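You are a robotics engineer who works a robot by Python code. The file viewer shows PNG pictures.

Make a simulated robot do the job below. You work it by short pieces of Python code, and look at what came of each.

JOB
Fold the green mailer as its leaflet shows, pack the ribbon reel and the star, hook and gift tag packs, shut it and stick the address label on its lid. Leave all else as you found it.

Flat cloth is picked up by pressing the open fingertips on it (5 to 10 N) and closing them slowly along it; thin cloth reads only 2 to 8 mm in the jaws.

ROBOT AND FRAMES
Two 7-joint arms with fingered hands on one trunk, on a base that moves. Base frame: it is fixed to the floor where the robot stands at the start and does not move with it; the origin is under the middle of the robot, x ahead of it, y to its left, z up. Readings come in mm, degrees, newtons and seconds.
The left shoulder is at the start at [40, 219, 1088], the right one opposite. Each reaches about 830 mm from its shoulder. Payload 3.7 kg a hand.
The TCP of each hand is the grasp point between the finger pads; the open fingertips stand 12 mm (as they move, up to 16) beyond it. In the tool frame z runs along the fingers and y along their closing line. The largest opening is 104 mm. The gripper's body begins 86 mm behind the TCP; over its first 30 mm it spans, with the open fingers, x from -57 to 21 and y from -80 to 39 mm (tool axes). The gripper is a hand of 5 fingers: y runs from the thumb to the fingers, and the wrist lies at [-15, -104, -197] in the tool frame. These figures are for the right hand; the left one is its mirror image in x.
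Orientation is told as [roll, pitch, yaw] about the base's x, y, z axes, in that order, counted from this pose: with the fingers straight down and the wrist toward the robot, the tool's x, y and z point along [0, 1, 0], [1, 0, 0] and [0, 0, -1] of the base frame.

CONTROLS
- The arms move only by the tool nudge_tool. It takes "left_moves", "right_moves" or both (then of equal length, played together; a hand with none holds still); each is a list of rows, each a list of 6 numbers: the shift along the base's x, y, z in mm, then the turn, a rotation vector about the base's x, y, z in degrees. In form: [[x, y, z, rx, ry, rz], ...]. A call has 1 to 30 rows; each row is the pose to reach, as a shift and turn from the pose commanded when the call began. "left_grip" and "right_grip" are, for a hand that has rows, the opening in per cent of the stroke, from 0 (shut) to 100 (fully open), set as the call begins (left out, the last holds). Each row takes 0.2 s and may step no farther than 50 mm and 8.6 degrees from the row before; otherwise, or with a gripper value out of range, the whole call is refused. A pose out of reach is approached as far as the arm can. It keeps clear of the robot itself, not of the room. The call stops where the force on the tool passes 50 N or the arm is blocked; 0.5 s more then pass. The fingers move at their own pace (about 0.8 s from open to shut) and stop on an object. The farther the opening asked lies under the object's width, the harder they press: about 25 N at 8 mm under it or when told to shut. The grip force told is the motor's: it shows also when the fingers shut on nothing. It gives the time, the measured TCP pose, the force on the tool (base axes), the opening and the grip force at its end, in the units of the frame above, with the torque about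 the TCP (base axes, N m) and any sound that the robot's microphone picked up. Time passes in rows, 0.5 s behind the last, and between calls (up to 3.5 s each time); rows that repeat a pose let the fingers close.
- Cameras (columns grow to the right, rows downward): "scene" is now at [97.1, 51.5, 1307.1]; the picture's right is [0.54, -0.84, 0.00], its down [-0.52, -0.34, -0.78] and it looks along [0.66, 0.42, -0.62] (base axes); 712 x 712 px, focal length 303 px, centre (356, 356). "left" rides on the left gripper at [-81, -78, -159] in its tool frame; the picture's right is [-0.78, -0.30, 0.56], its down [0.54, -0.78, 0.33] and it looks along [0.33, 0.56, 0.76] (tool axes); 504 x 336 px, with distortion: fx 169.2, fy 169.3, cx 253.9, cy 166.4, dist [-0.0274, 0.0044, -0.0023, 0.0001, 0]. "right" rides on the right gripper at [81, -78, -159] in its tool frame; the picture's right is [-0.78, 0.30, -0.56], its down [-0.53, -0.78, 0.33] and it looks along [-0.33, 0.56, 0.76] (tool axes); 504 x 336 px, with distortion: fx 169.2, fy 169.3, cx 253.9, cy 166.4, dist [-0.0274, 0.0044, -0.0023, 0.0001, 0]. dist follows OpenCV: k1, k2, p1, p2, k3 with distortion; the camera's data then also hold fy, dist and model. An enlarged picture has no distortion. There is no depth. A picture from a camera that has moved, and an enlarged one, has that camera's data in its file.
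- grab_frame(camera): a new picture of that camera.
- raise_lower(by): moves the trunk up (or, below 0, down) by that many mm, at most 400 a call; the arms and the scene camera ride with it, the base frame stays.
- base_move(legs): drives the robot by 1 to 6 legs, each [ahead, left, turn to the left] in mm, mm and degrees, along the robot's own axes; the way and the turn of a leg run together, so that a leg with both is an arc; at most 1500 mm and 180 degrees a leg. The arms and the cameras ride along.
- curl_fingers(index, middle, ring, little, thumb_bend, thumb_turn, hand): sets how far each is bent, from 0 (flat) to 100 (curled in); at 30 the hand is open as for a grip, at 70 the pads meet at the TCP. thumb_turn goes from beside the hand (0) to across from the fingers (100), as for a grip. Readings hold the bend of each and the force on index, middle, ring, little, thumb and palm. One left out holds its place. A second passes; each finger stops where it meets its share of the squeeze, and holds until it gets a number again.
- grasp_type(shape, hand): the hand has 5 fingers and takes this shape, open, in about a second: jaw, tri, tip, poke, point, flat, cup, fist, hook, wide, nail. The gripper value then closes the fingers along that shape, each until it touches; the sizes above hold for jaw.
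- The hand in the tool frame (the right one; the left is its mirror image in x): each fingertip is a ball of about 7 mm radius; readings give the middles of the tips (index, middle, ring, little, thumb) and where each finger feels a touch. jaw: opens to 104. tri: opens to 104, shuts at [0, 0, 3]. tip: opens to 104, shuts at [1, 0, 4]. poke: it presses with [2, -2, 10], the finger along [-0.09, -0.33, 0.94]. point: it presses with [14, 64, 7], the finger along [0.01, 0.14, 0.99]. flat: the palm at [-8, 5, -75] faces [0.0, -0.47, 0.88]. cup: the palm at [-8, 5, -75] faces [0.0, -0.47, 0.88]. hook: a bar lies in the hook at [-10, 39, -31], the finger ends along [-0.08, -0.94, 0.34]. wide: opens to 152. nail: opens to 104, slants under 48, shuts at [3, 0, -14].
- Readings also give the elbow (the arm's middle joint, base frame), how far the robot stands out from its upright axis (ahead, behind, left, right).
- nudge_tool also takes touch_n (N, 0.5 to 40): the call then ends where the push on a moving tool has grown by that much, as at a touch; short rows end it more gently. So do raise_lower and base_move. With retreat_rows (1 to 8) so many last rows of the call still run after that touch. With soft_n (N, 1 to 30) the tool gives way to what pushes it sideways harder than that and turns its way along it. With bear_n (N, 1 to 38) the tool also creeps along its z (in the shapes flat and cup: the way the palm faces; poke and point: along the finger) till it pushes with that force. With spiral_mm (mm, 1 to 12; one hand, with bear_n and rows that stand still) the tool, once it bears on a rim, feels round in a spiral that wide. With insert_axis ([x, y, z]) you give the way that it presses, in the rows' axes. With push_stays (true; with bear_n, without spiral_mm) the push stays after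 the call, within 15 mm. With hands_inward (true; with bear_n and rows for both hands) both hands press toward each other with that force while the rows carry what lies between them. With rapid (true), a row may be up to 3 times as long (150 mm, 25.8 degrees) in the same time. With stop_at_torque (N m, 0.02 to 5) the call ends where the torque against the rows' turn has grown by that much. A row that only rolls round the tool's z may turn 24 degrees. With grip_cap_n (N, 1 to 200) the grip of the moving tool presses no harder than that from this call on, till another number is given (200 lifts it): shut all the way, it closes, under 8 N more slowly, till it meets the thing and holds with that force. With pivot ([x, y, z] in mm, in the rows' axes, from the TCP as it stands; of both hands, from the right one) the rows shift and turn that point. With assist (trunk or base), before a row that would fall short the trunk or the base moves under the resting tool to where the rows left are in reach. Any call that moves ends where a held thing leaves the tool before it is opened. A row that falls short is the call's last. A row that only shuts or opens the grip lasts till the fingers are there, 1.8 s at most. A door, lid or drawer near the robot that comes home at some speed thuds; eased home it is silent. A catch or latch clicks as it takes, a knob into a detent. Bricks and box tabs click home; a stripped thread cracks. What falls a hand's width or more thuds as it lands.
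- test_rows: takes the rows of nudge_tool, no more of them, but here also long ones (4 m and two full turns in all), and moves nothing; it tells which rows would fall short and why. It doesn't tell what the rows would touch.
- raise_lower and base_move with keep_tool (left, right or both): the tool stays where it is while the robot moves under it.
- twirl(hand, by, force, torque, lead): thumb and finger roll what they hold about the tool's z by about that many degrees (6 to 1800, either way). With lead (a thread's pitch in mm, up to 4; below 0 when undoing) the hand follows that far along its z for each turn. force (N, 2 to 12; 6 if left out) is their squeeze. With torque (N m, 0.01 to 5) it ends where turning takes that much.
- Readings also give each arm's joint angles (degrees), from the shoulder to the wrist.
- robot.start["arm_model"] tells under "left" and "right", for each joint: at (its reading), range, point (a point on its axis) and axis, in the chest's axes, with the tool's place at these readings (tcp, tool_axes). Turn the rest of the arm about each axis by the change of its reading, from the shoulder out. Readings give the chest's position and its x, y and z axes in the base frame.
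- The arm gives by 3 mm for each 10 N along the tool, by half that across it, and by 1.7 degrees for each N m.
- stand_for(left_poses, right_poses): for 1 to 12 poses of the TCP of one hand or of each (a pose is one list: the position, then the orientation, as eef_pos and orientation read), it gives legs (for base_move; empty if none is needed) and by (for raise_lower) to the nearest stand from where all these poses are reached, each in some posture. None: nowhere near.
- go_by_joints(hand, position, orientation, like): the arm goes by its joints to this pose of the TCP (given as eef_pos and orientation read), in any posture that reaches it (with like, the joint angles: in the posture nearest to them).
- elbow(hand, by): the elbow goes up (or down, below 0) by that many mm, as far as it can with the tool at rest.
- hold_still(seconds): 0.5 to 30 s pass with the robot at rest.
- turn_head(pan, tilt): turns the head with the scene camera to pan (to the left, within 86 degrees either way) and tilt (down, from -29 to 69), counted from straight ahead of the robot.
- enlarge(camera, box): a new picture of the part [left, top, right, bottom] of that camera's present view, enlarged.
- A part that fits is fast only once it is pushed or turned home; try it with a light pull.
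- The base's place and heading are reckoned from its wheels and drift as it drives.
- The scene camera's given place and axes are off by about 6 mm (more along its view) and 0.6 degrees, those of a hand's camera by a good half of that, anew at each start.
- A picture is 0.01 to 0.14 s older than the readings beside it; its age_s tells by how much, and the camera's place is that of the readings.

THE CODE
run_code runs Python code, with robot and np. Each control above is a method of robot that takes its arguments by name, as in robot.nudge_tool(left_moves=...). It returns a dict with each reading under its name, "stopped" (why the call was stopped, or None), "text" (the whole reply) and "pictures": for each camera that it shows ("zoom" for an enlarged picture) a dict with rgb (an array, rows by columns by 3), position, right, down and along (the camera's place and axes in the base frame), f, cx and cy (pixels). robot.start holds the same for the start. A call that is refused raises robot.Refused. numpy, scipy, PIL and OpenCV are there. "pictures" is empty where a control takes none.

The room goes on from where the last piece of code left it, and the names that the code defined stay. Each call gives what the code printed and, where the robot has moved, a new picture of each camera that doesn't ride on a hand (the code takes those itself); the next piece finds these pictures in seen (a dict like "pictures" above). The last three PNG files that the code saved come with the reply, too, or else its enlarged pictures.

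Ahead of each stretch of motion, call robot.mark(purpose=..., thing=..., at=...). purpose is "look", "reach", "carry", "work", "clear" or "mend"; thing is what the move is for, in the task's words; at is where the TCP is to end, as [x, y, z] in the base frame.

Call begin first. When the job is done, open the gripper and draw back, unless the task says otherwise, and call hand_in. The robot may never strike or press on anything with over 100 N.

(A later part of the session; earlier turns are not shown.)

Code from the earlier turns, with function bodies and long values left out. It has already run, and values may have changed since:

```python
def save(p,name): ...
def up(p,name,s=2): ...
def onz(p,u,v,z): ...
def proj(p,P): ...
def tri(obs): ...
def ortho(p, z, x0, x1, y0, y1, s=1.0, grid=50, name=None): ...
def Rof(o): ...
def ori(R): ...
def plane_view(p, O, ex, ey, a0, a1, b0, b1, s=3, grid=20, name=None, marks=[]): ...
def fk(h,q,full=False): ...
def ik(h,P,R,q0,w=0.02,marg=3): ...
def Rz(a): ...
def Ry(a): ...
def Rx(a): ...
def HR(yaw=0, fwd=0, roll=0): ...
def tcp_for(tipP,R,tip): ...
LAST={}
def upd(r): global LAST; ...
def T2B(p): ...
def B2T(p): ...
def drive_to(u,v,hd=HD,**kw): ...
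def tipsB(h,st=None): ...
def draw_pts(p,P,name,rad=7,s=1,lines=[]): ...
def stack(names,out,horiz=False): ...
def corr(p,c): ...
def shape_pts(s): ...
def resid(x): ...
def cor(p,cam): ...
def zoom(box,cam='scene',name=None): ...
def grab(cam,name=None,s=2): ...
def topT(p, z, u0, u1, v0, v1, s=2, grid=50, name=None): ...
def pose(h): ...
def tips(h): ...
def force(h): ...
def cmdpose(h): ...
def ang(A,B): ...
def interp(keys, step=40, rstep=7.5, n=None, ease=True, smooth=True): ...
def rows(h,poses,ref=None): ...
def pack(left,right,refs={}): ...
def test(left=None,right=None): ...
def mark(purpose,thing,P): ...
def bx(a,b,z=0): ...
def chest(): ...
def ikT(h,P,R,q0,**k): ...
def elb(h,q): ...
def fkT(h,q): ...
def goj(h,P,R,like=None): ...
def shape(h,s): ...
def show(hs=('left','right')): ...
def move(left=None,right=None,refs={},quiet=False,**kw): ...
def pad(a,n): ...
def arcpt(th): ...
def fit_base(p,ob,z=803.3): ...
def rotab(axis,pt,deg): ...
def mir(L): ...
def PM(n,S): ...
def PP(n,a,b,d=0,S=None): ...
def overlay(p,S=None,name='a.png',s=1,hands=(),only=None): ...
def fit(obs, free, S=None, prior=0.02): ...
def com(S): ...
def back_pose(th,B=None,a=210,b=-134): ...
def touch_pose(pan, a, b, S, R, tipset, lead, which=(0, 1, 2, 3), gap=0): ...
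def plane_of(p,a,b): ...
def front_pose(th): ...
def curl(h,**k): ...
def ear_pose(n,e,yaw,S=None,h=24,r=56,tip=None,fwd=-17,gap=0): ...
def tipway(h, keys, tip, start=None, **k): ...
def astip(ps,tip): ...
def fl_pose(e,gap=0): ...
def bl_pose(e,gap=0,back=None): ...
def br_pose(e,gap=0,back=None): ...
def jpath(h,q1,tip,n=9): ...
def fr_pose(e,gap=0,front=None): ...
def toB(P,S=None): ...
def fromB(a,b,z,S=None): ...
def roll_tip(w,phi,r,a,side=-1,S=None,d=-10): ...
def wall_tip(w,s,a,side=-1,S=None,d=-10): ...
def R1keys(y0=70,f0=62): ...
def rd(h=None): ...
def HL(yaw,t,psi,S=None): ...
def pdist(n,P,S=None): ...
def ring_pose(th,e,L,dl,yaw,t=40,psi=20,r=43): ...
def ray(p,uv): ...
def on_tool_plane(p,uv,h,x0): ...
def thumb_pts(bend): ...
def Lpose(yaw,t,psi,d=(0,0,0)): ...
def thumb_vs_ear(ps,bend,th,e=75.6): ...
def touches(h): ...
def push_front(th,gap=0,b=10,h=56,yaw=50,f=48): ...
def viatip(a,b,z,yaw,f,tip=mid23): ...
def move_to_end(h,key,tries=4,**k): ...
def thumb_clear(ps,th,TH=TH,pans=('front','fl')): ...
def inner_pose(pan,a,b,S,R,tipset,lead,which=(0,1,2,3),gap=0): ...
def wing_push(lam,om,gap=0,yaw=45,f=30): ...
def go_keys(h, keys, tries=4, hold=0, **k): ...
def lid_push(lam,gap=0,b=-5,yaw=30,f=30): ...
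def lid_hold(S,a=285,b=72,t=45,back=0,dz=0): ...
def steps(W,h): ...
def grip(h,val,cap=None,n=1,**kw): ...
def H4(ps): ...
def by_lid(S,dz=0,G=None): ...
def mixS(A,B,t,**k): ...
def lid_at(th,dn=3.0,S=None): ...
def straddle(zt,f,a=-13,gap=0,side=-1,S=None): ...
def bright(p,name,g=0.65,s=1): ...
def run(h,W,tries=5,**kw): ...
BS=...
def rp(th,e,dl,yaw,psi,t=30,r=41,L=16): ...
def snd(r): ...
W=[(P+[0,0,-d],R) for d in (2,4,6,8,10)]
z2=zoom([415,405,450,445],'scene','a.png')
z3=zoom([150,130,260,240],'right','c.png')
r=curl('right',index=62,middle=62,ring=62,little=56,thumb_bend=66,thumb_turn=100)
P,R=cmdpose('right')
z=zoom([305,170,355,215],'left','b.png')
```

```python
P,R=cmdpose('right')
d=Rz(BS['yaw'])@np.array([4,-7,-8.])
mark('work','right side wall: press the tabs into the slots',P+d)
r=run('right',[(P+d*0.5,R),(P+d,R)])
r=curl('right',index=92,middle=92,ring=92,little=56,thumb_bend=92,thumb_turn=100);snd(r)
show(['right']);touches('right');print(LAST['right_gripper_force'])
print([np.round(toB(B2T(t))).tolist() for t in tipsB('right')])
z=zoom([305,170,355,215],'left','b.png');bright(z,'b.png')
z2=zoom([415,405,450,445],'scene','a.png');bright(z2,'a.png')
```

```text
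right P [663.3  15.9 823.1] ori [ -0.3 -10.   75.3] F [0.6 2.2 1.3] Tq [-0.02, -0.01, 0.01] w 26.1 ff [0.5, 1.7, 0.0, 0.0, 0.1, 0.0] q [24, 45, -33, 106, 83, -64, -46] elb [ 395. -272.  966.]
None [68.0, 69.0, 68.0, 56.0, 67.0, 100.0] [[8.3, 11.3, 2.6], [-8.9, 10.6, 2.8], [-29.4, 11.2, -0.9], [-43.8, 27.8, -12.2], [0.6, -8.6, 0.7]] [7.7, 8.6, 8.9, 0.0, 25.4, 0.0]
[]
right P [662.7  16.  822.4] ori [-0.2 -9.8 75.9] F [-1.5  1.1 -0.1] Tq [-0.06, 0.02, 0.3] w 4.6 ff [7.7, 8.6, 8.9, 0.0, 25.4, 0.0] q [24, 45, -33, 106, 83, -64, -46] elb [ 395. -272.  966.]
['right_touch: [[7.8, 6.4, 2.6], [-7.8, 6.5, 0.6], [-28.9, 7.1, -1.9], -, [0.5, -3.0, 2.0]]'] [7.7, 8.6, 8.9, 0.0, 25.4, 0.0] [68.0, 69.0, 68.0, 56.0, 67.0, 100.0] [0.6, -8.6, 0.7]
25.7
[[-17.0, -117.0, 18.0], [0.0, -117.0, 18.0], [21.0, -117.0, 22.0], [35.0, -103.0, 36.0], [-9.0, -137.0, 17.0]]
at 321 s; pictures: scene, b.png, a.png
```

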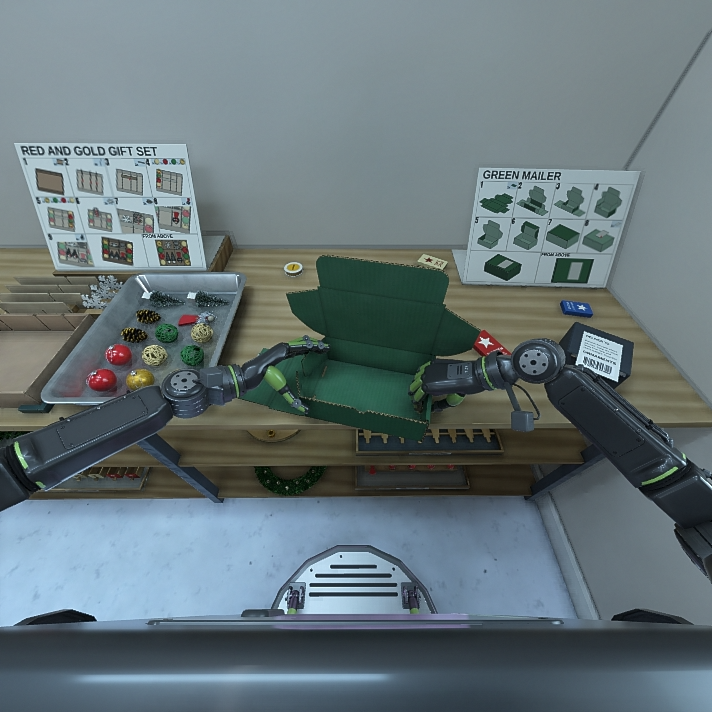

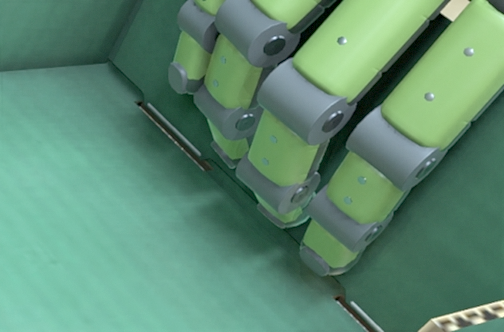

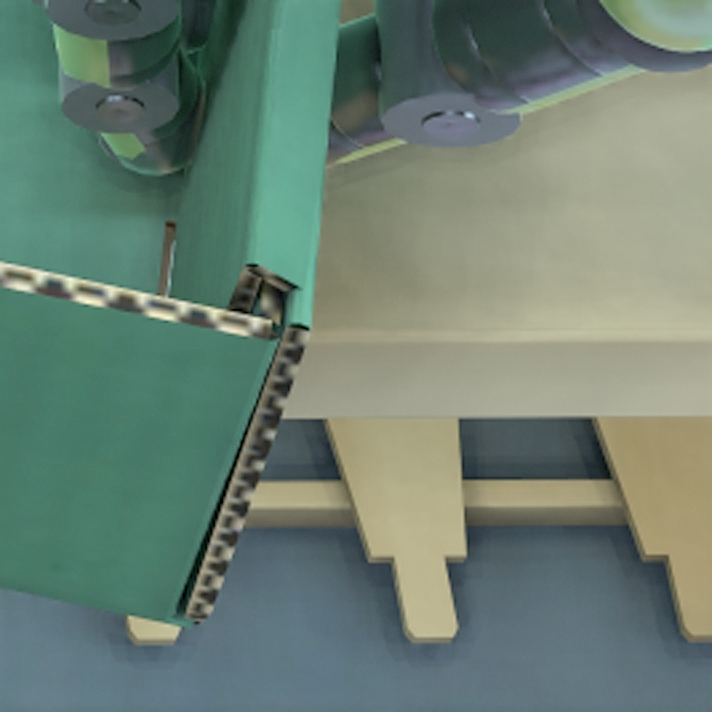

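```python
P,R=cmdpose('right');print(P,ori(R))
R2=HR(90+BS['yaw'],17)
mark('work','right side wall: press the tabs into the slots',P+[0,0,-3])
W=interp([(P,R),(P+[0,0,-3],R2)],n=5,ease=False)
r=move(right=W,grip_cap_n=12,touch_n=25)
print(r['stopped']);touches('right');print(LAST['right_gripper_force'])
print([np.round(toB(B2T(t))).tolist() for t in tipsB('right')])
z=zoom([305,170,355,215],'left','b.png');bright(z,'b.png')
z2=zoom([405,385,465,445],'scene','a.png');bright(z2,'a.png')
```

```text
[662.7  16.  822.4] [-0.2 -9.8 75.9]
right P [664.   16.7 817.4] ori [ -0.1 -16.2  75.6] F [-0.2  3.6 -1.1] Tq [-0.59, 0.16, 0.35] w 6.1 ff [5.7, 4.3, 4.5, 4.1, 16.3, 0.0] q [20, 45, -30, 104, 89, -61, -54] elb [ 380. -273.  959.]
None
['right_touch: [[10.4, 22.1, -57.4], [-8.1, 5.5, -0.2], [-29.5, 5.8, -2.1], [-48.1, 22.0, -58.8], [1.1, -6.3, 3.4]]'] [5.7, 4.3, 4.5, 4.1, 16.3, 0.0] [69.0, 70.0, 69.0, 55.0, 66.0, 100.0] [0.8, -9.6, 1.8]
17.2
[[-16.0, -117.0, 14.0], [0.0, -117.0, 14.0], [21.0, -118.0, 18.0], [35.0, -104.0, 34.0], [-8.0, -136.0, 10.0]]
at 322 s; pictures: scene, b.png, a.png
```

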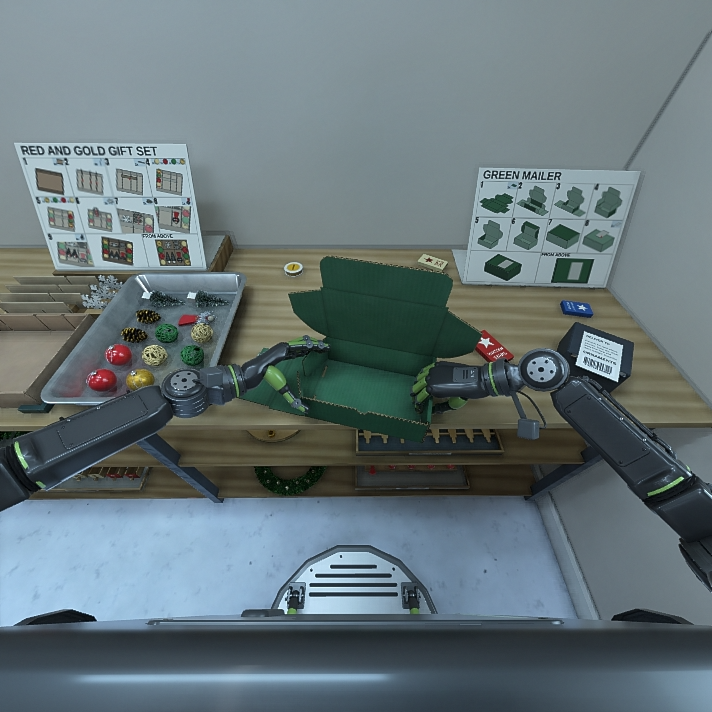

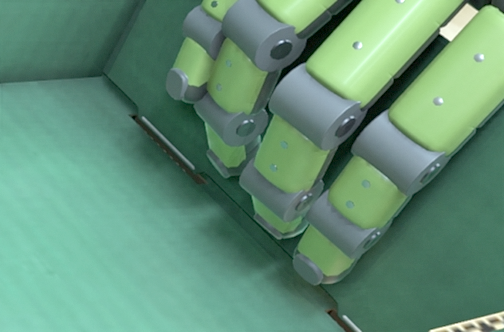

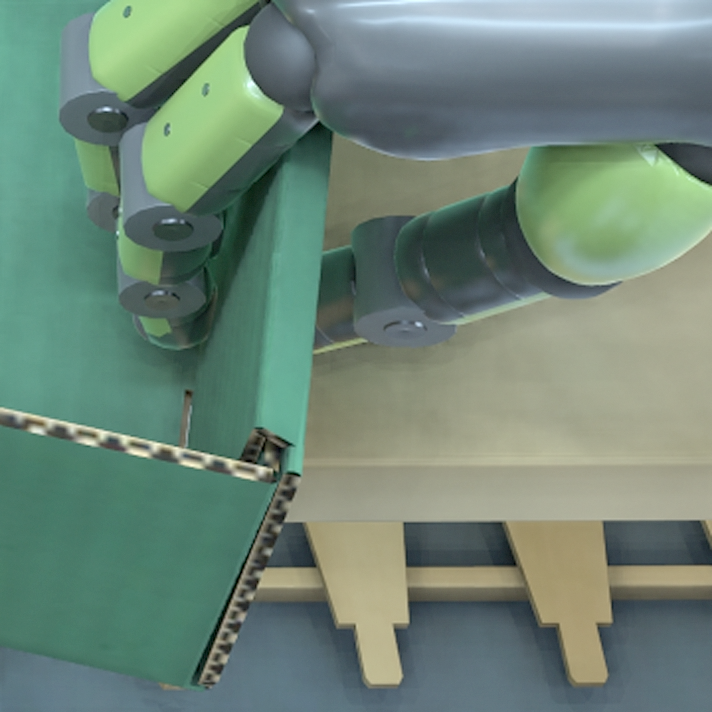

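```python
P,R=cmdpose('right');print(P,ori(R))
W=[(P,R),(P+[0,0,-1],R),(P+[0,0,-2],R),(P+[0,0,-3],R),(P+[0,0,-3.5],R)]
r=move(right=W,grip_cap_n=4)
print(r['stopped']);touches('right');print(LAST['right_gripper_force'])
print([np.round(toB(B2T(t))).tolist() for t in tipsB('right')])
z=zoom([305,170,355,215],'left','b.png');bright(z,'b.png')
z2=zoom([405,385,465,445],'scene','a.png');bright(z2,'a.png')
```

```text
[664.   16.1 817.9] [ -0.1 -16.2  75.6]
right P [664.3  16.4 817.4] ori [ -0.3 -16.3  75.4] F [0.  3.3 3.4] Tq [-0.51, 0.2, 0.26] w 7.1 ff [4.0, 3.1, 2.6, 4.5, 11.0, 0.1] q [19, 45, -30, 104, 90, -60, -54] elb [ 378. -273.  955.]
None
['right_touch: [[11.1, 22.1, -58.7], [-8.4, 5.4, -0.4], [-29.1, 5.9, -2.0], [-48.7, 21.3, -58.6], [0.7, -5.8, 2.9]]'] [4.0, 3.1, 2.6, 4.5, 11.0, 0.1] [69.0, 70.0, 68.0, 55.0, 65.0, 100.0] [0.4, -10.4, 2.1]
12.5
[[-15.0, -117.0, 14.0], [1.0, -117.0, 14.0], [22.0, -118.0, 18.0], [37.0, -103.0, 34.0], [-8.0, -137.0, 9.0]]
at 324 s; pictures: scene, b.png, a.png
```

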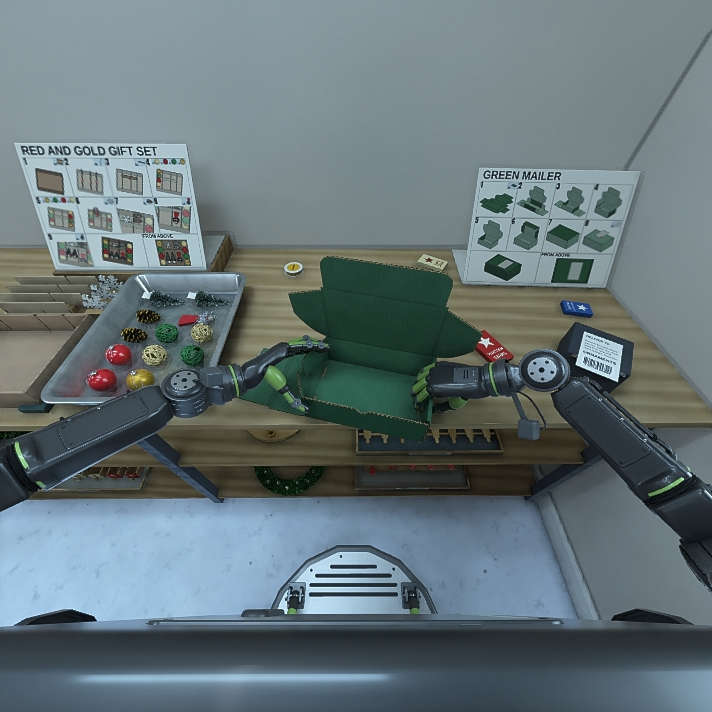

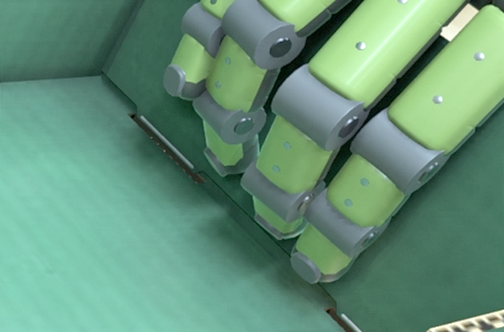

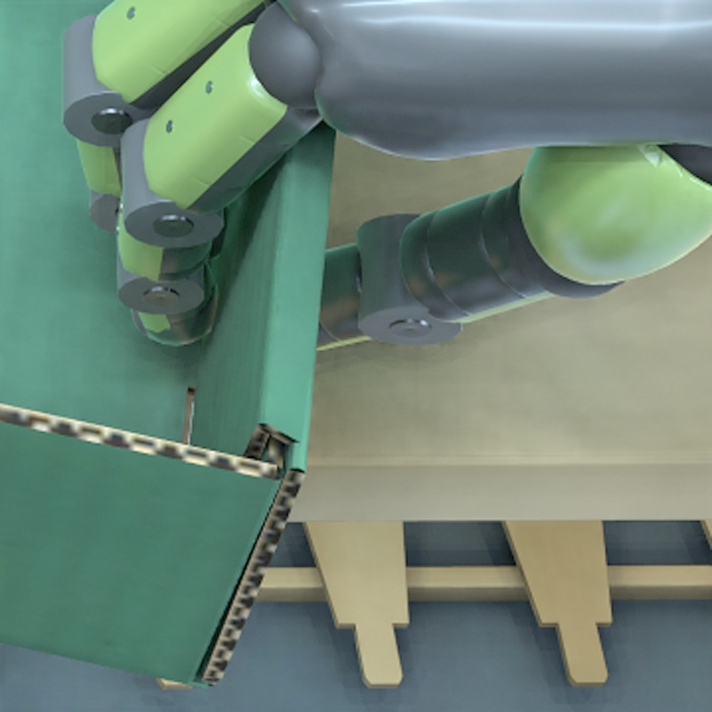

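```python
P,R=cmdpose('right')
r=move(right=[(P,R)]*6,bear_n=16,insert_axis=[0,0,-1])
print(r['stopped']);touches('right');print(LAST['right_gripper_force'])
print([np.round(toB(B2T(t))).tolist() for t in tipsB('right')])
z=zoom([305,170,355,215],'left','b.png');bright(z,'b.png')
z2=zoom([405,385,465,445],'scene','a.png');bright(z2,'a.png')
```

```text
right P [664.2  16.3 818.2] ori [ -0.7 -16.7  75.5] F [-1.6  3.1 15.2] Tq [-0.57, 0.06, 0.28] w 7.6 ff [5.0, 1.9, 1.8, 6.8, 10.4, 0.0] q [19, 45, -30, 104, 90, -60, -55] elb [ 378. -272.  958.]
None
['right_touch: [[11.2, 21.3, -60.2], [-8.1, 3.7, -0.5], [-30.2, 5.0, -2.1], [-47.9, 21.7, -60.5], [1.1, -5.9, 3.4]]'] [5.0, 1.9, 1.8, 6.8, 10.4, 0.0] [68.0, 70.0, 68.0, 54.0, 64.0, 100.0] [0.4, -10.4, 2.1]
13.0
[[-15.0, -117.0, 15.0], [1.0, -118.0, 15.0], [22.0, -118.0, 19.0], [37.0, -104.0, 35.0], [-8.0, -137.0, 10.0]]
at 325 s; pictures: scene, b.png, a.png
```

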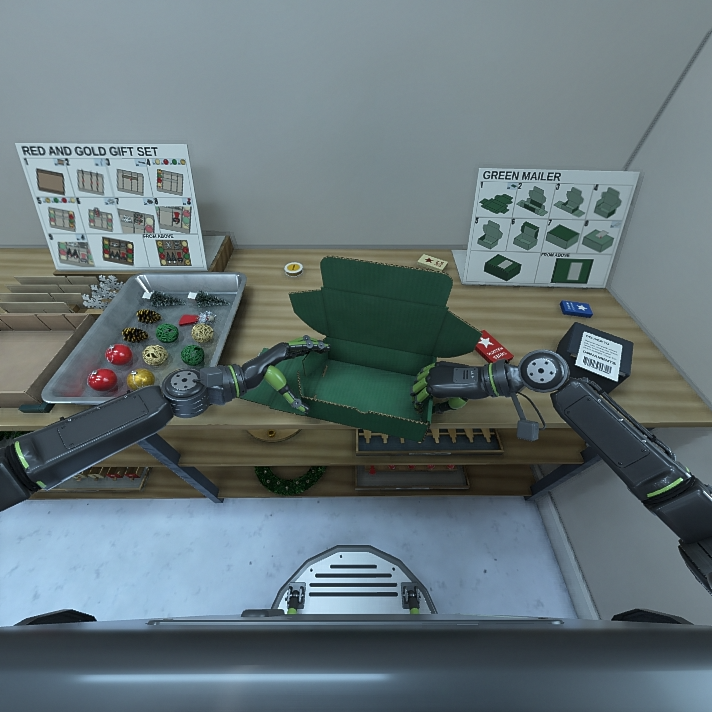

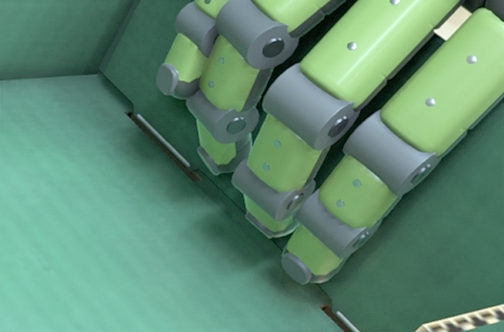

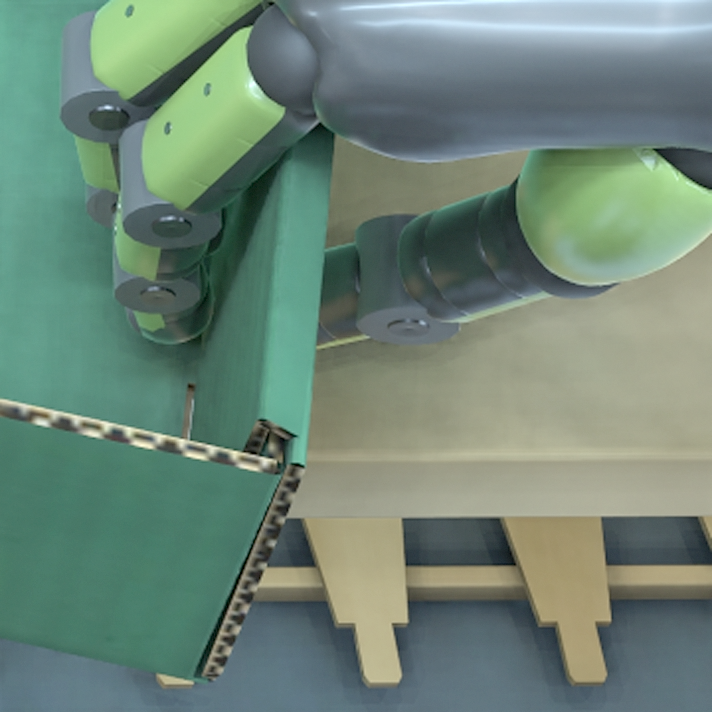

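```python
r=curl('right',index=63,middle=62,ring=62,thumb_turn=100);snd(r)
show(['right']);touches('right');print(LAST['right_gripper_force'])
print([np.round(toB(B2T(t))).tolist() for t in tipsB('right')])
z=zoom([305,170,355,215],'left','b.png');bright(z,'b.png')
z2=zoom([405,385,465,445],'scene','a.png');bright(z2,'a.png')
```

```text
None [65.0, 66.0, 66.0, 54.0, 63.0, 100.0] [[7.8, 13.7, 3.3], [-6.8, 14.0, 2.0], [-29.7, 13.8, -1.0], [-44.0, 30.9, -12.0], [-0.1, -12.3, 2.4]] [1.5, 0.3, 0.5, 10.7, 5.5, 0.0]
[]
right P [665.1  15.9 816.1] ori [ -1.3 -16.9  75.7] F [ 0.5  2.8 12.3] Tq [-0.54, -0.18, 0.29] w 12.2 ff [1.5, 0.3, 0.5, 10.7, 5.5, 0.0] q [19, 45, -30, 104, 90, -60, -56] elb [ 373. -271.  958.]
['right_touch: [[11.2, 23.0, -61.4], [-6.4, 7.5, 1.4], [-28.7, 7.7, -1.6], [-48.2, 22.0, -60.8], [0.7, -6.3, 3.1]]'] [1.5, 0.3, 0.5, 10.7, 5.5, 0.0] [65.0, 66.0, 66.0, 54.0, 63.0, 100.0] [-0.1, -12.3, 2.4]
9.5
[[-14.0, -114.0, 13.0], [0.0, -114.0, 15.0], [23.0, -115.0, 18.0], [37.0, -102.0, 34.0], [-6.0, -139.0, 7.0]]
at 326 s; pictures: scene, b.png, a.png
```

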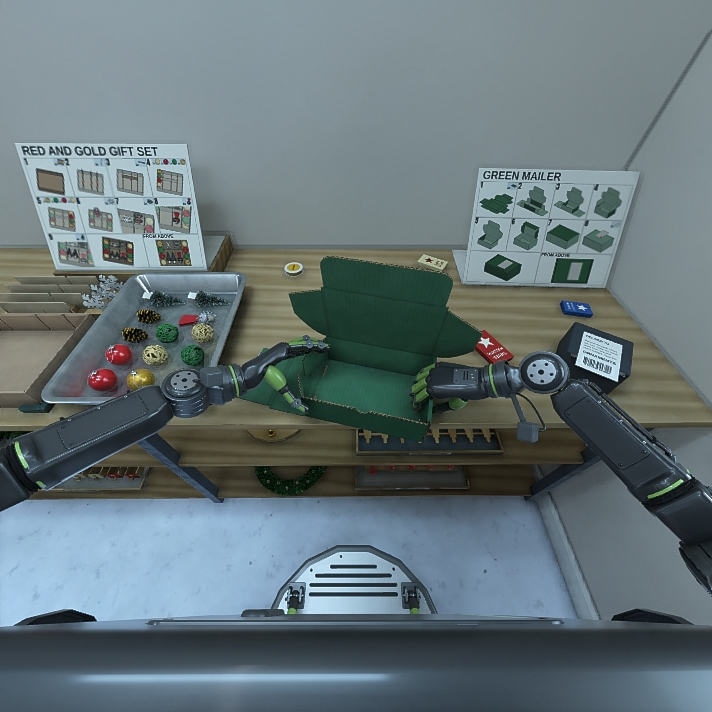

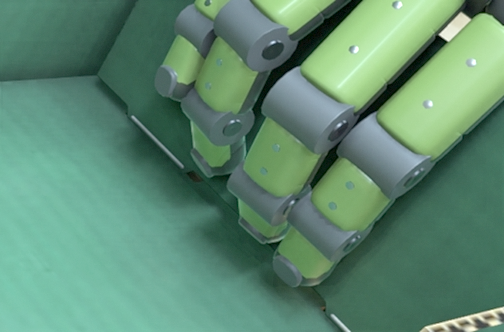

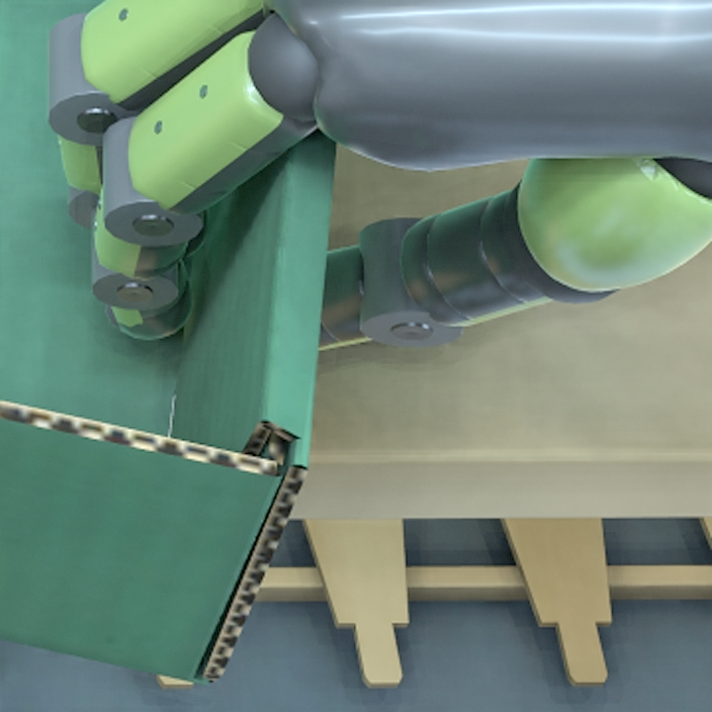

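```python
P,R=cmdpose('right')
r=move(right=[(P,R)]*6,bear_n=30,insert_axis=[0,0,-1],grip_cap_n=14)
print(r['stopped']);touches('right');print(LAST['right_gripper_force'])
print([np.round(toB(B2T(t))).tolist() for t in tipsB('right')])
z=zoom([305,170,355,215],'left','b.png');bright(z,'b.png')
z2=zoom([405,385,465,445],'scene','a.png');bright(z2,'a.png')
```

```text
NOTE: ['stopped in row 4 (right hand): the held thing left the tool; the commanded pose is now the measured one']
right P [667.6  15.3 814.8] ori [ -2.7 -16.6  76.4] F [-2.4  0.6  4.2] Tq [-0.3, -0.07, 0.05] w 13.8 ff [2.2, 0.2, 0.1, 3.4, 4.6, 0.0] q [19, 45, -30, 104, 89, -59, -56] elb [ 373. -271.  958.]
stopped in row 4 (right hand): the held thing left the tool; the commanded pose is now the measured one
['right_touch: [[9.6, 9.7, 2.5], -, -, [-48.0, 21.1, -60.7], [0.5, -6.1, 3.2]]'] [2.2, 0.2, 0.1, 3.4, 4.6, 0.0] [64.0, 64.0, 61.0, 53.0, 63.0, 100.0] [-0.2, -11.4, 2.3]
4.8
[[-13.0, -112.0, 13.0], [3.0, -111.0, 16.0], [25.0, -110.0, 20.0], [39.0, -102.0, 34.0], [-3.0, -138.0, 6.0]]
at 328 s; pictures: scene, b.png, a.png
```

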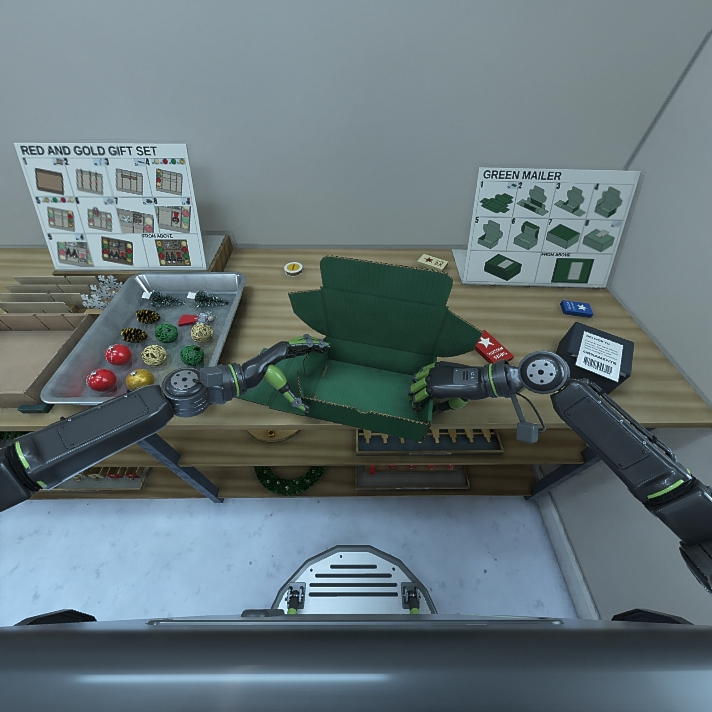

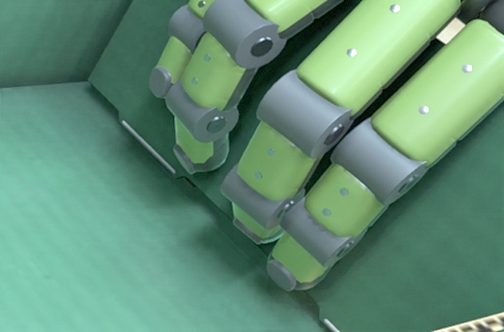

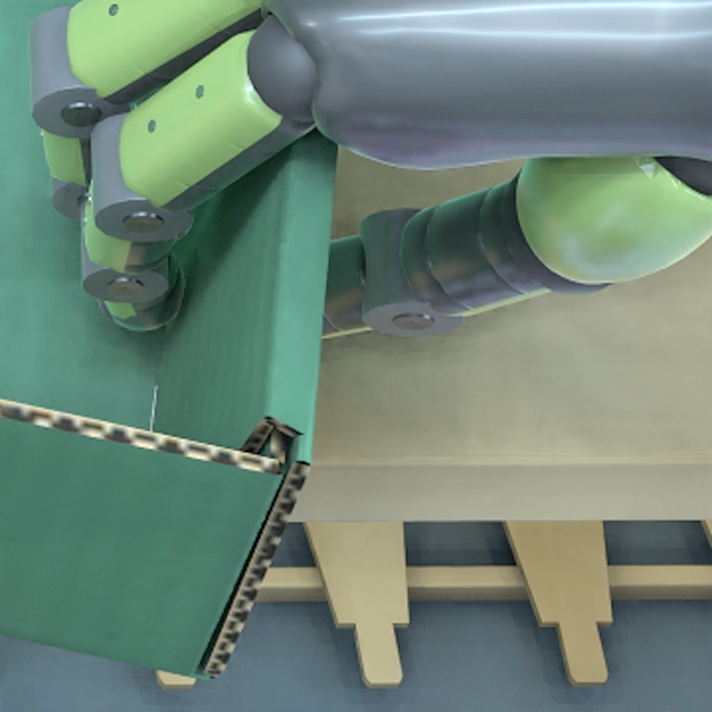

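```python
z=zoom([230,240,500,460],'scene','a.png')
S=dict(BS);S.update(v=128,u=705,yaw=-14,sr=70,ir=105)
S['or']=90
overlay(z,S,'b.png',hands=('left','right'))
```

```text
at 328 s; pictures: a.png, b.png
```

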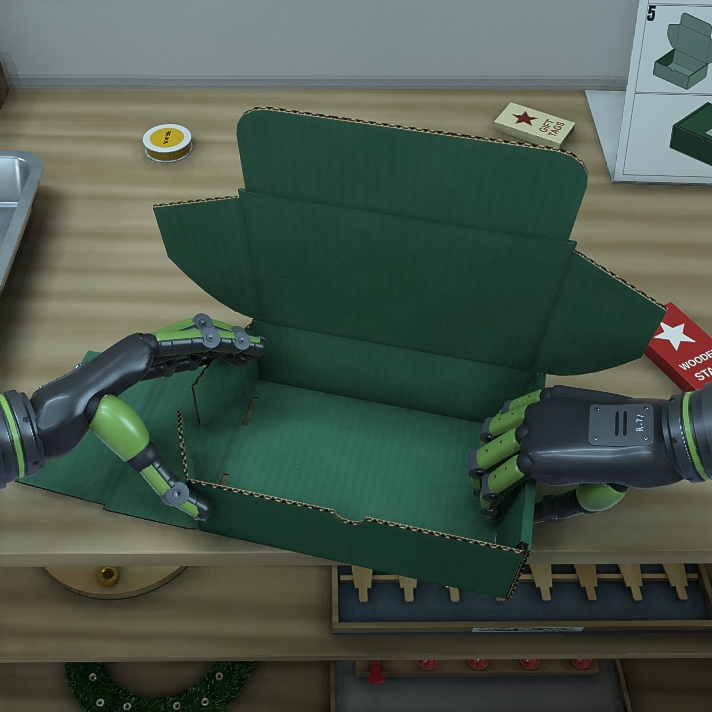

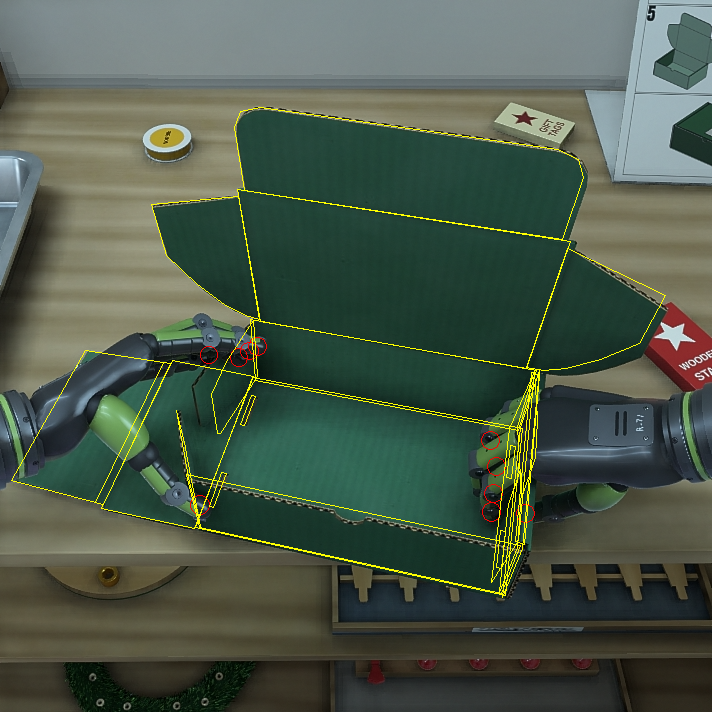

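```python
BS.update(S);BS.update(v=126,u=704.5,wr=12,bl=62,fl=63,br=90,fr=90)
Y=BS['yaw']
def carried(h,S0,S1,dz=0,PR=None):
    P,R=PR or cmdpose(h);M=PM('base',S1)@np.linalg.inv(PM('base',S0))
    return M[:3,:3]@P+M[:3,3]+[0,0,dz],M[:3,:3]@R
for (u,v,y) in [(720,135,20),(712,135,15),(705,135,12),(700,135,10)]:
    S1=dict(BS,u=u,v=v,yaw=y)
    k=carried('right',BS,S1);print(u,v,y,k[0],ori(k[1]))
    test(right=[k])
    print(ikT('right',k[0],k[1],LAST['right_joint angles']))
    print('flap end',PP('il',-72,279.5,0,S1),PP('il',0,279.5,0,S1),'right front',PP('base',-77,-120,0,S1))
```

```text
720 135 20 [751.6  22.9 813.6] [ -2.7 -16.6 110.4]
TEST: every row is in reach
right fingertips at the last pose, as now bent (base frame): [[580.0, 457.0, 814.0], [588.0, 469.0, 817.0], [601.0, 490.0, 820.0], [601.0, 506.0, 835.0], [606.0, 450.0, 808.0]]
(array([ 49.8,  23.1, -38.5,  53.2,  95.8, -94.3, -96.6]), np.float64(0.030829306920537675))
flap end [556.7 373.  803.3] [624.4 397.6 803.3] right front [688.7  -4.1 803.3]
712 135 15 [733.7  20.6 813.6] [ -2.7 -16.6 105.4]
TEST: every row is in reach
right fingertips at the last pose, as now bent (base frame): [[567.0, 446.0, 814.0], [576.0, 458.0, 817.0], [590.0, 477.0, 820.0], [593.0, 493.0, 835.0], [593.0, 437.0, 808.0]]
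(array([ 43.9,  28. , -37.2,  65.1,  97. , -89. , -89.1]), np.float64(0.020897688683667304))
flap end [570.1 386.3 803.3] [639.7 405.  803.3] right front [668.7  -0.8 803.3]
705 135 12 [720.7  19.6 813.6] [ -2.7 -16.6 102.4]
TEST: every row is in reach
right fingertips at the last pose, as now bent (base frame): [[557.0, 439.0, 814.0], [567.0, 450.0, 817.0], [582.0, 468.0, 820.0], [585.0, 484.0, 835.0], [582.0, 428.0, 808.0]]
(array([ 40.2,  31. , -36.3,  72. ,  97.4, -85.6, -84.8]), np.float64(0.016647897790254402))
flap end [576.5 393.4 803.3] [646.9 408.4 803.3] right front [654.6   1.6 803.3]
700 135 10 [711.7  19.1 813.6] [ -2.7 -16.6 100.4]
TEST: every row is in reach
right fingertips at the last pose, as now bent (base frame): [[550.0, 434.0, 814.0], [560.0, 445.0, 817.0], [576.0, 462.0, 820.0], [580.0, 478.0, 835.0], [575.0, 422.0, 808.0]]
(array([ 37.7,  32.9, -35.6,  76.4,  97.4, -83.3, -82.1]), np.float64(0.014314550533320407))
flap end [580.6 397.8 803.3] [651.5 410.3 803.3] right front [645.    3.5 803.3]
at 328 s; pictures: scene
```

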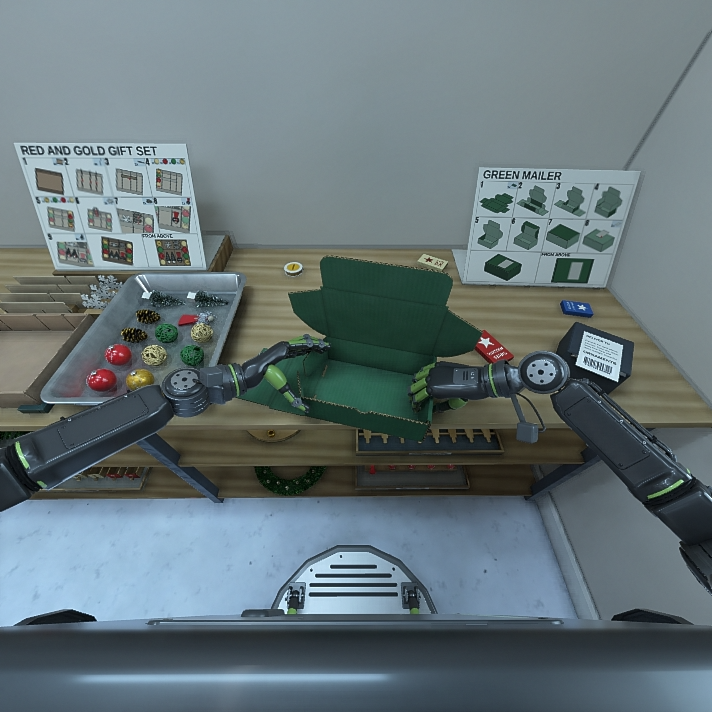

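```python
print([ (j['range']) for j in robot.start['arm_model']['left']['joints']] if 'joints' in robot.start['arm_model']['left'] else robot.start['arm_model']['left'].keys())
S1=dict(BS,u=702,v=135,yaw=12)
print([np.round(toB(B2T(t))).tolist() for t in tipsB('left')])
P,R=pose('left');Rb=Rz(-BS['yaw'])@R;print(np.round(Rb,2),toB(P))
q=np.array(LAST['left_joint angles'])
def wr(P,R,h='left'): return np.round(P+R@[15 if h=='left' else -15,-104,-197])
def cam(P,R,h='left'): return np.round(P+R@[-81 if h=='left' else 81,-78,-159])
for b in (155,62):
  for t in (35,45):
    R=HL(0,t,0,S1);P=tcp_for(fromB(0,b,45,S1),R,[-3,0,3])
    print(b,t,P,wr(P,R),cam(P,R),ikT('left',P,R,q))
for yr,f in [(0,35),(-20,35),(-35,40),(-45,45),(-60,45)]:
    R=HR(yr+12,f);P=tcp_for(fromB(-58,-116,82,S1),R,[-2,-2,10])
    pts=np.array([[x,y,z] for x in (-23,58) for y,z in ((41,-30),(41,-70),(20,-12))])
    print(yr,f,wr(P,R),cam(P,R),ikT('left',P,R,q),[np.round(toB(P+R@p,S1)).astype(int).tolist() for p in pts])
```

```text
dict_keys(['at', 'range', 'point', 'axis', 'slides', 'tcp', 'tool_axes'])
[[35.0, 99.0, 96.0], [39.0, 108.0, 83.0], [42.0, 118.0, 69.0], [41.0, 143.0, 67.0], [-88.0, 108.0, 57.0]]
[[ 0.2  1.   0.1]
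 [ 0.5 -0.  -0.9]
 [-0.8  0.3 -0.5]] [-25.7 104.3  73.7]
155 35 [668.9 290.7 847.6] [532. 435. 948.] [ 575.  356. 1005.] (array([ 42.5,  67. , -84.7, 122.3, 161. ,  25.3, -30.3]), np.float64(0.033476580527919554))
155 45 [668.9 290.8 848.3] [536. 416. 977.] [ 581.  328. 1018.] (array([  90.5,   57.4, -136.6,  126.3,  161. ,   39.4,  -14.3]), np.float64(0.10269079088751033))
62 35 [688.2 199.7 847.6] [551. 344. 948.] [ 595.  265. 1005.] (array([  65.8,   48.4, -109.7,  119.5,  161. ,   42.2,  -18.3]), np.float64(0.08771971842408607))
62 45 [688.2 199.8 848.3] [555. 325. 977.] [ 600.  238. 1018.] (array([  95.2,   31.8, -144. ,  121.1,  161. ,   52.1,    5.3]), np.float64(12.235911686722906))
0 35 [468. -16. 996.] [ 530. -101.  980.] (array([  22.5,  -20. ,  -71.3,   87.4,  122.8,   97.5, -111.1]), np.float64(0.028070700726021594)) [[-46, -137, 139], [-69, -137, 172], [-53, -137, 113], [-46, -56, 139], [-69, -56, 172], [-53, -56, 113]]
-20 35 [471.  54. 996.] [501. -47. 980.] (array([  30.2,   -5.5,  -76.8,  102.8,  140.8,   88.4, -114.1]), np.float64(0.02650471372703205)) [[-54, -140, 139], [-75, -132, 172], [-60, -138, 113], [-26, -64, 139], [-47, -56, 172], [-32, -61, 113]]
-35 40 [482. 108. 978.] [485.   2. 966.] (array([  37.2,    6.1,  -82.9,  109.6,  147.2,   75.2, -109.4]), np.float64(0.027119025851293402)) [[-64, -137, 140], [-85, -123, 171], [-68, -135, 113], [-18, -71, 140], [-39, -56, 171], [-21, -68, 113]]
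-45 45 [495. 143. 960.] [481.  38. 951.] (array([  39.9,   13.4,  -85.7,  111.2,  145.3,   61.7, -104.2]), np.float64(0.026990893427800863)) [[-71, -132, 141], [-91, -112, 169], [-73, -131, 113], [-14, -75, 141], [-34, -55, 169], [-16, -74, 113]]
-60 45 [536. 183. 960.] [495.  85. 951.] (array([ 53. ,  21.1, -93.8, 111.2, 150. ,  45. , -94. ]), np.float64(0.02773253983531767)) [[-75, -128, 141], [-89, -104, 169], [-76, -126, 113], [-5, -88, 141], [-19, -63, 169], [-6, -86, 113]]
at 328 s; pictures: none, as the robot has not moved
```

```python
print(robot.start['arm_model']['left']['range'])
def earpose(b,z=45,t=35,a=0,psi=0,S=None):
    S=S or BS;R=HL(0,t,psi,S);return tcp_for(fromB(a,b,z,S),R,[-3,0,3]),R
P,R=pose('left');print('now',wr(P,R),cam(P,R))
for b,t in [(158,38),(110,38),(62,38)]:
    P,R=earpose(b,t=t);print(b,P,wr(P,R),cam(P,R),ikT('left',P,R,q))
P0,R0=cmdpose('left')
k1=(P0+Rz(Y)@np.array([0,14,7.]),R0);k2=(P0+Rz(Y)@np.array([2,52,0.]),R0)
k3=earpose(160,t=38,z=47)
print(k1[0],k2[0],k3[0],wr(*k2))
test(left=[k1,k2,k3,earpose(62,t=38)])
```

```text
[[-66.0, 170.0], [-23.0, 147.0], [-147.0, 147.0], [2.0, 144.0], [-164.0, 164.0], [-115.0, 115.0], [-172.0, 172.0]]
now [632. 437. 935.] [ 617.  355. 1001.]
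158 [743.7 283.4 847.8] [683. 468. 957.] [ 686.  375. 1010.] (array([ 54.1,  55. , -79.7,  92.2, 124.4, -21.9,   0.4]), np.float64(0.019669833340530348))
110 [732.1 236.8 847.8] [671. 422. 957.] [ 675.  329. 1010.] (array([  68.5,   51.2, -100.9,   96.7,  131.9,   -8.7,    0.9]), np.float64(0.0403163717891575))
62 [720.5 190.2 847.8] [659. 375. 957.] [ 663.  282. 1010.] (array([ 38.1,  42.6, -59.7,  99.8,  75. , -28.9,  39.9]), np.float64(0.05469330150989257))
[708.3 246.8 883.2] [719.4 283.2 876.2] [744.2 285.3 849.8] [647. 486. 934.]
TEST: every row is in reach
left fingertips at the last pose, as now bent (base frame): [[534.0, 595.0, 849.0], [531.0, 605.0, 836.0], [524.0, 616.0, 823.0], [513.0, 637.0, 824.0], [412.0, 552.0, 847.0]]
at 328 s; pictures: scene
```

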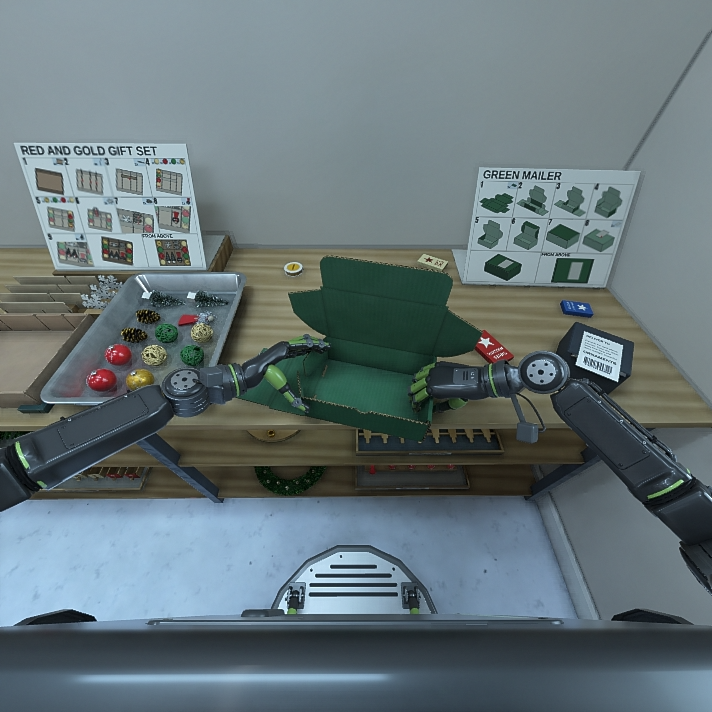

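```python
mark('work','right side wall: hold the roll',pose('right')[0])
r=curl('right',index=85,middle=85,ring=85,little=54,thumb_bend=80,thumb_turn=100);snd(r)
mark('reach','left ears of the mailer',k3[0])
r=go_keys('left',[k1,k2],step=22)
print([np.round(toB(B2T(t))).tolist() for t in tipsB('left')])
W=interp([cmdpose('left'),k3],step=14,rstep=5)
r=move(left=W,left_grip=51)
print([np.round(toB(B2T(t))).tolist() for t in tipsB('left')])
show(['right'])
z=zoom([230,240,500,460],'scene','a.png')
overlay(z,BS,'b.png',hands=('left','right'))
```

```text
None [70.0, 71.0, 70.0, 55.0, 68.0, 100.0] [[6.1, 11.3, 2.1], [-11.0, 9.9, -0.3], [-27.4, 11.0, -3.0], [-43.4, 30.5, -11.9], [0.3, -10.6, 2.5]] [2.5, 4.6, 4.2, 2.5, 15.8, 0.0]
[]
left P [720.  283.5 875.1] ori [-58.7 -15.8 -15.6] F [-0.3 -0.9 -0.2] Tq [-0.02, 0.0, -0.01] w 115.1 ff [0.0, 0.1, 0.0, 0.1, 0.1, 0.1] q [30, 55, -54, 96, 142, -25, -32] elb [ 404.  633. 1006.]
[[37.0, 151.0, 94.0], [42.0, 160.0, 80.0], [46.0, 171.0, 68.0], [46.0, 197.0, 65.0], [-87.0, 160.0, 56.0]]
left P [743.5 285.3 849.3] ori [-51.9   0.  -14.4] F [ 0.2 -0.2  0.2] Tq [-0.0, -0.02, -0.03] w 73.7 ff [0.1, 0.0, 0.0, 0.3, 0.1, 0.1] q [55, 55, -80, 93, 124, -22, 1] elb [ 459.  631. 1059.]
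[[39.0, 156.0, 47.0], [42.0, 167.0, 35.0], [47.0, 180.0, 24.0], [47.0, 200.0, 21.0], [-39.0, 162.0, 44.0]]
right P [669.   15.6 816.2] ori [ -2.1 -16.7  76. ] F [ 0.  -1.   6.6] Tq [-0.21, 0.14, -0.01] w 7.5 ff [4.8, 4.2, 1.5, 0.0, 12.7, 0.0] q [19, 45, -29, 104, 89, -59, -56] elb [ 377. -272.  954.]
at 332 s; pictures: scene, a.png, b.png
```

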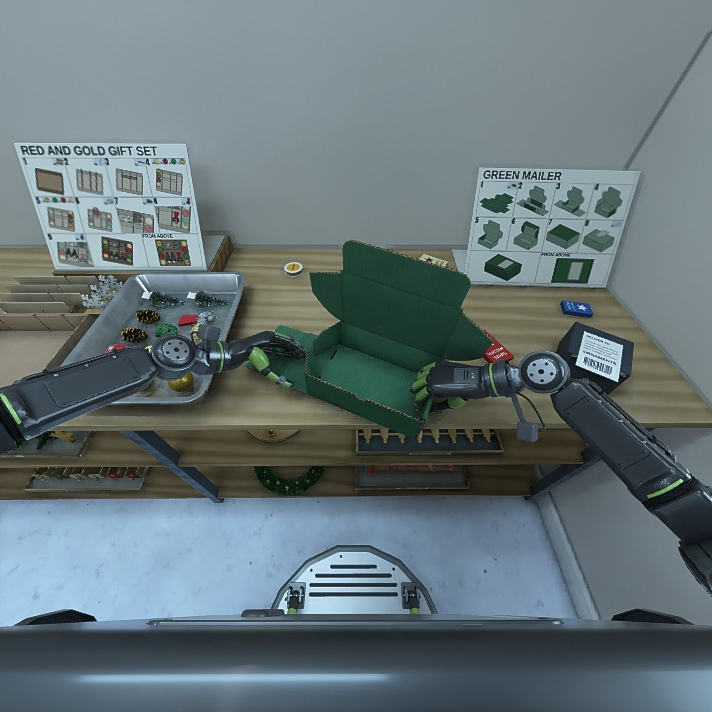

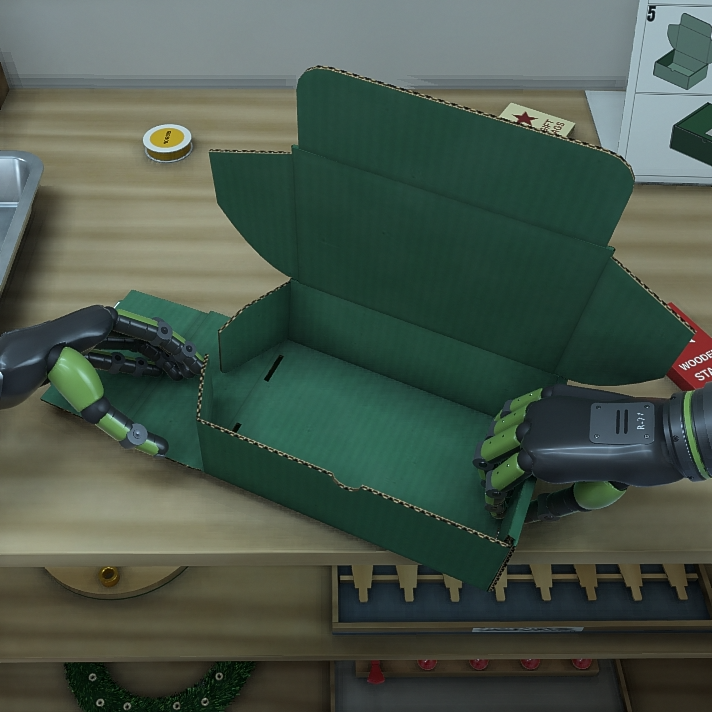

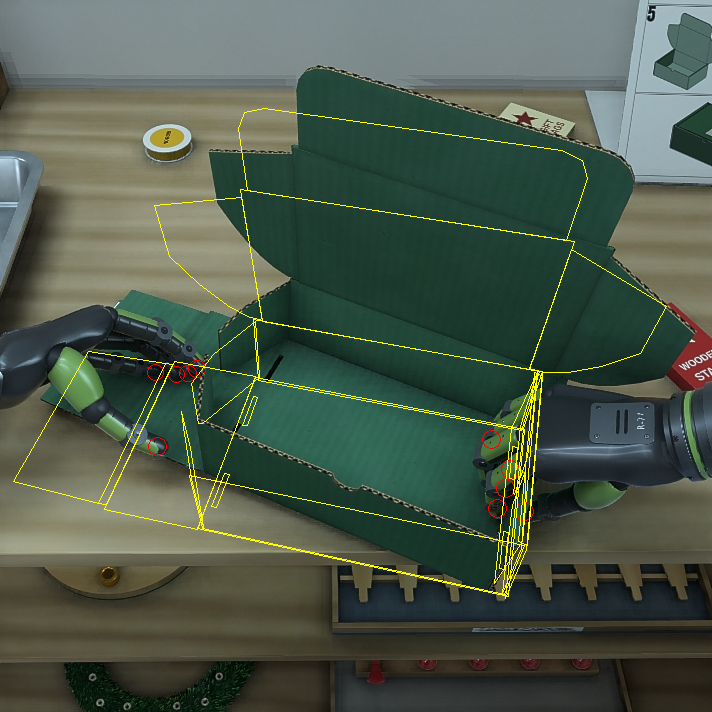

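```python
obs=[(z,'front',-154,117.5,(200,419)),(z,'front',-154,-117.5,(511,545)),(z,'base',-77.5,-120.5,(492,590),-3),(z,'base',77.5,117.5,(291,339)),(z,'back',154,117.5,(292,279)),
(z,'lid',305,109.5,(294,147)),(z,'lid',305,-109.5,(614,250)),(z,'wl',275,177.5,(210,151)),(z,'wr',275,-177.5,(692,335)),(z,'il',72,279.5,(133,290)),(z,'il',-72,279.5,(42,399)),
(z,'bl',81,187,(221,371)),(z,'bl',136,191,(220,331)),(z,'fl',-136,191,(207,357)),(z,'base',57,114,(281,356)),(z,'base',25,114,(266,379))]
S=fit(obs,['u','v','yaw','front','back','lid','wl','wr','bl','fl'],dict(BS,u=735,v=120,yaw=-27))
BS.update(S);Y=BS['yaw']
overlay(z,BS,'b.png',hands=('left','right'))
print([np.round(toB(B2T(t))).tolist() for t in tipsB('left')]);print([np.round(toB(B2T(t))).tolist() for t in tipsB('right')]);touches('right');touches('left')
z2=zoom([400,380,460,440],'scene','a.png');bright(z2,'a.png')
```

```text
{'u': 726.8, 'v': 115.7, 'yaw': -25.6, 'front': 88.6, 'back': 87.5, 'lid': 9.3, 'wl': -5.1, 'wr': 17.2, 'bl': 53.2, 'fl': 61.3} res [  0.2   1.3  -7.2  -3.5  -2.4   2.2   5.    6.5   2.6   7.3  -6.6   5.1 -15.4  -8.4   4.5   3.9 -10.5  -9.   12.6   6.4  12.2   3.1   6.6  -0.7
  -1.4  -2.4   0.1   3.5   8.4   5.9   7.2   7.7]
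[[-18.0, 160.0, 47.0], [-17.0, 172.0, 35.0], [-15.0, 186.0, 24.0], [-19.0, 205.0, 21.0], [-95.0, 150.0, 44.0]]
[[-18.0, -105.0, 14.0], [-0.0, -105.0, 18.0], [17.0, -104.0, 20.0], [28.0, -82.0, 35.0], [-7.0, -125.0, 7.0]]
['right_touch: [[6.9, 6.8, 1.0], [-9.5, 4.7, -3.2], [-27.2, 2.4, -5.6], -, [0.7, -6.8, 5.7]]'] [4.8, 4.2, 1.5, 0.0, 12.7, 0.0] [68.0, 71.0, 71.0, 54.0, 69.0, 100.0] [0.5, -10.7, 2.5]
[] [0.1, 0.0, 0.0, 0.3, 0.1, 0.1] [44.0, 42.0, 40.0, 40.0, 41.0, 99.0] [0.0, -38.4, 3.5]
at 332 s; pictures: b.png, a.png
```

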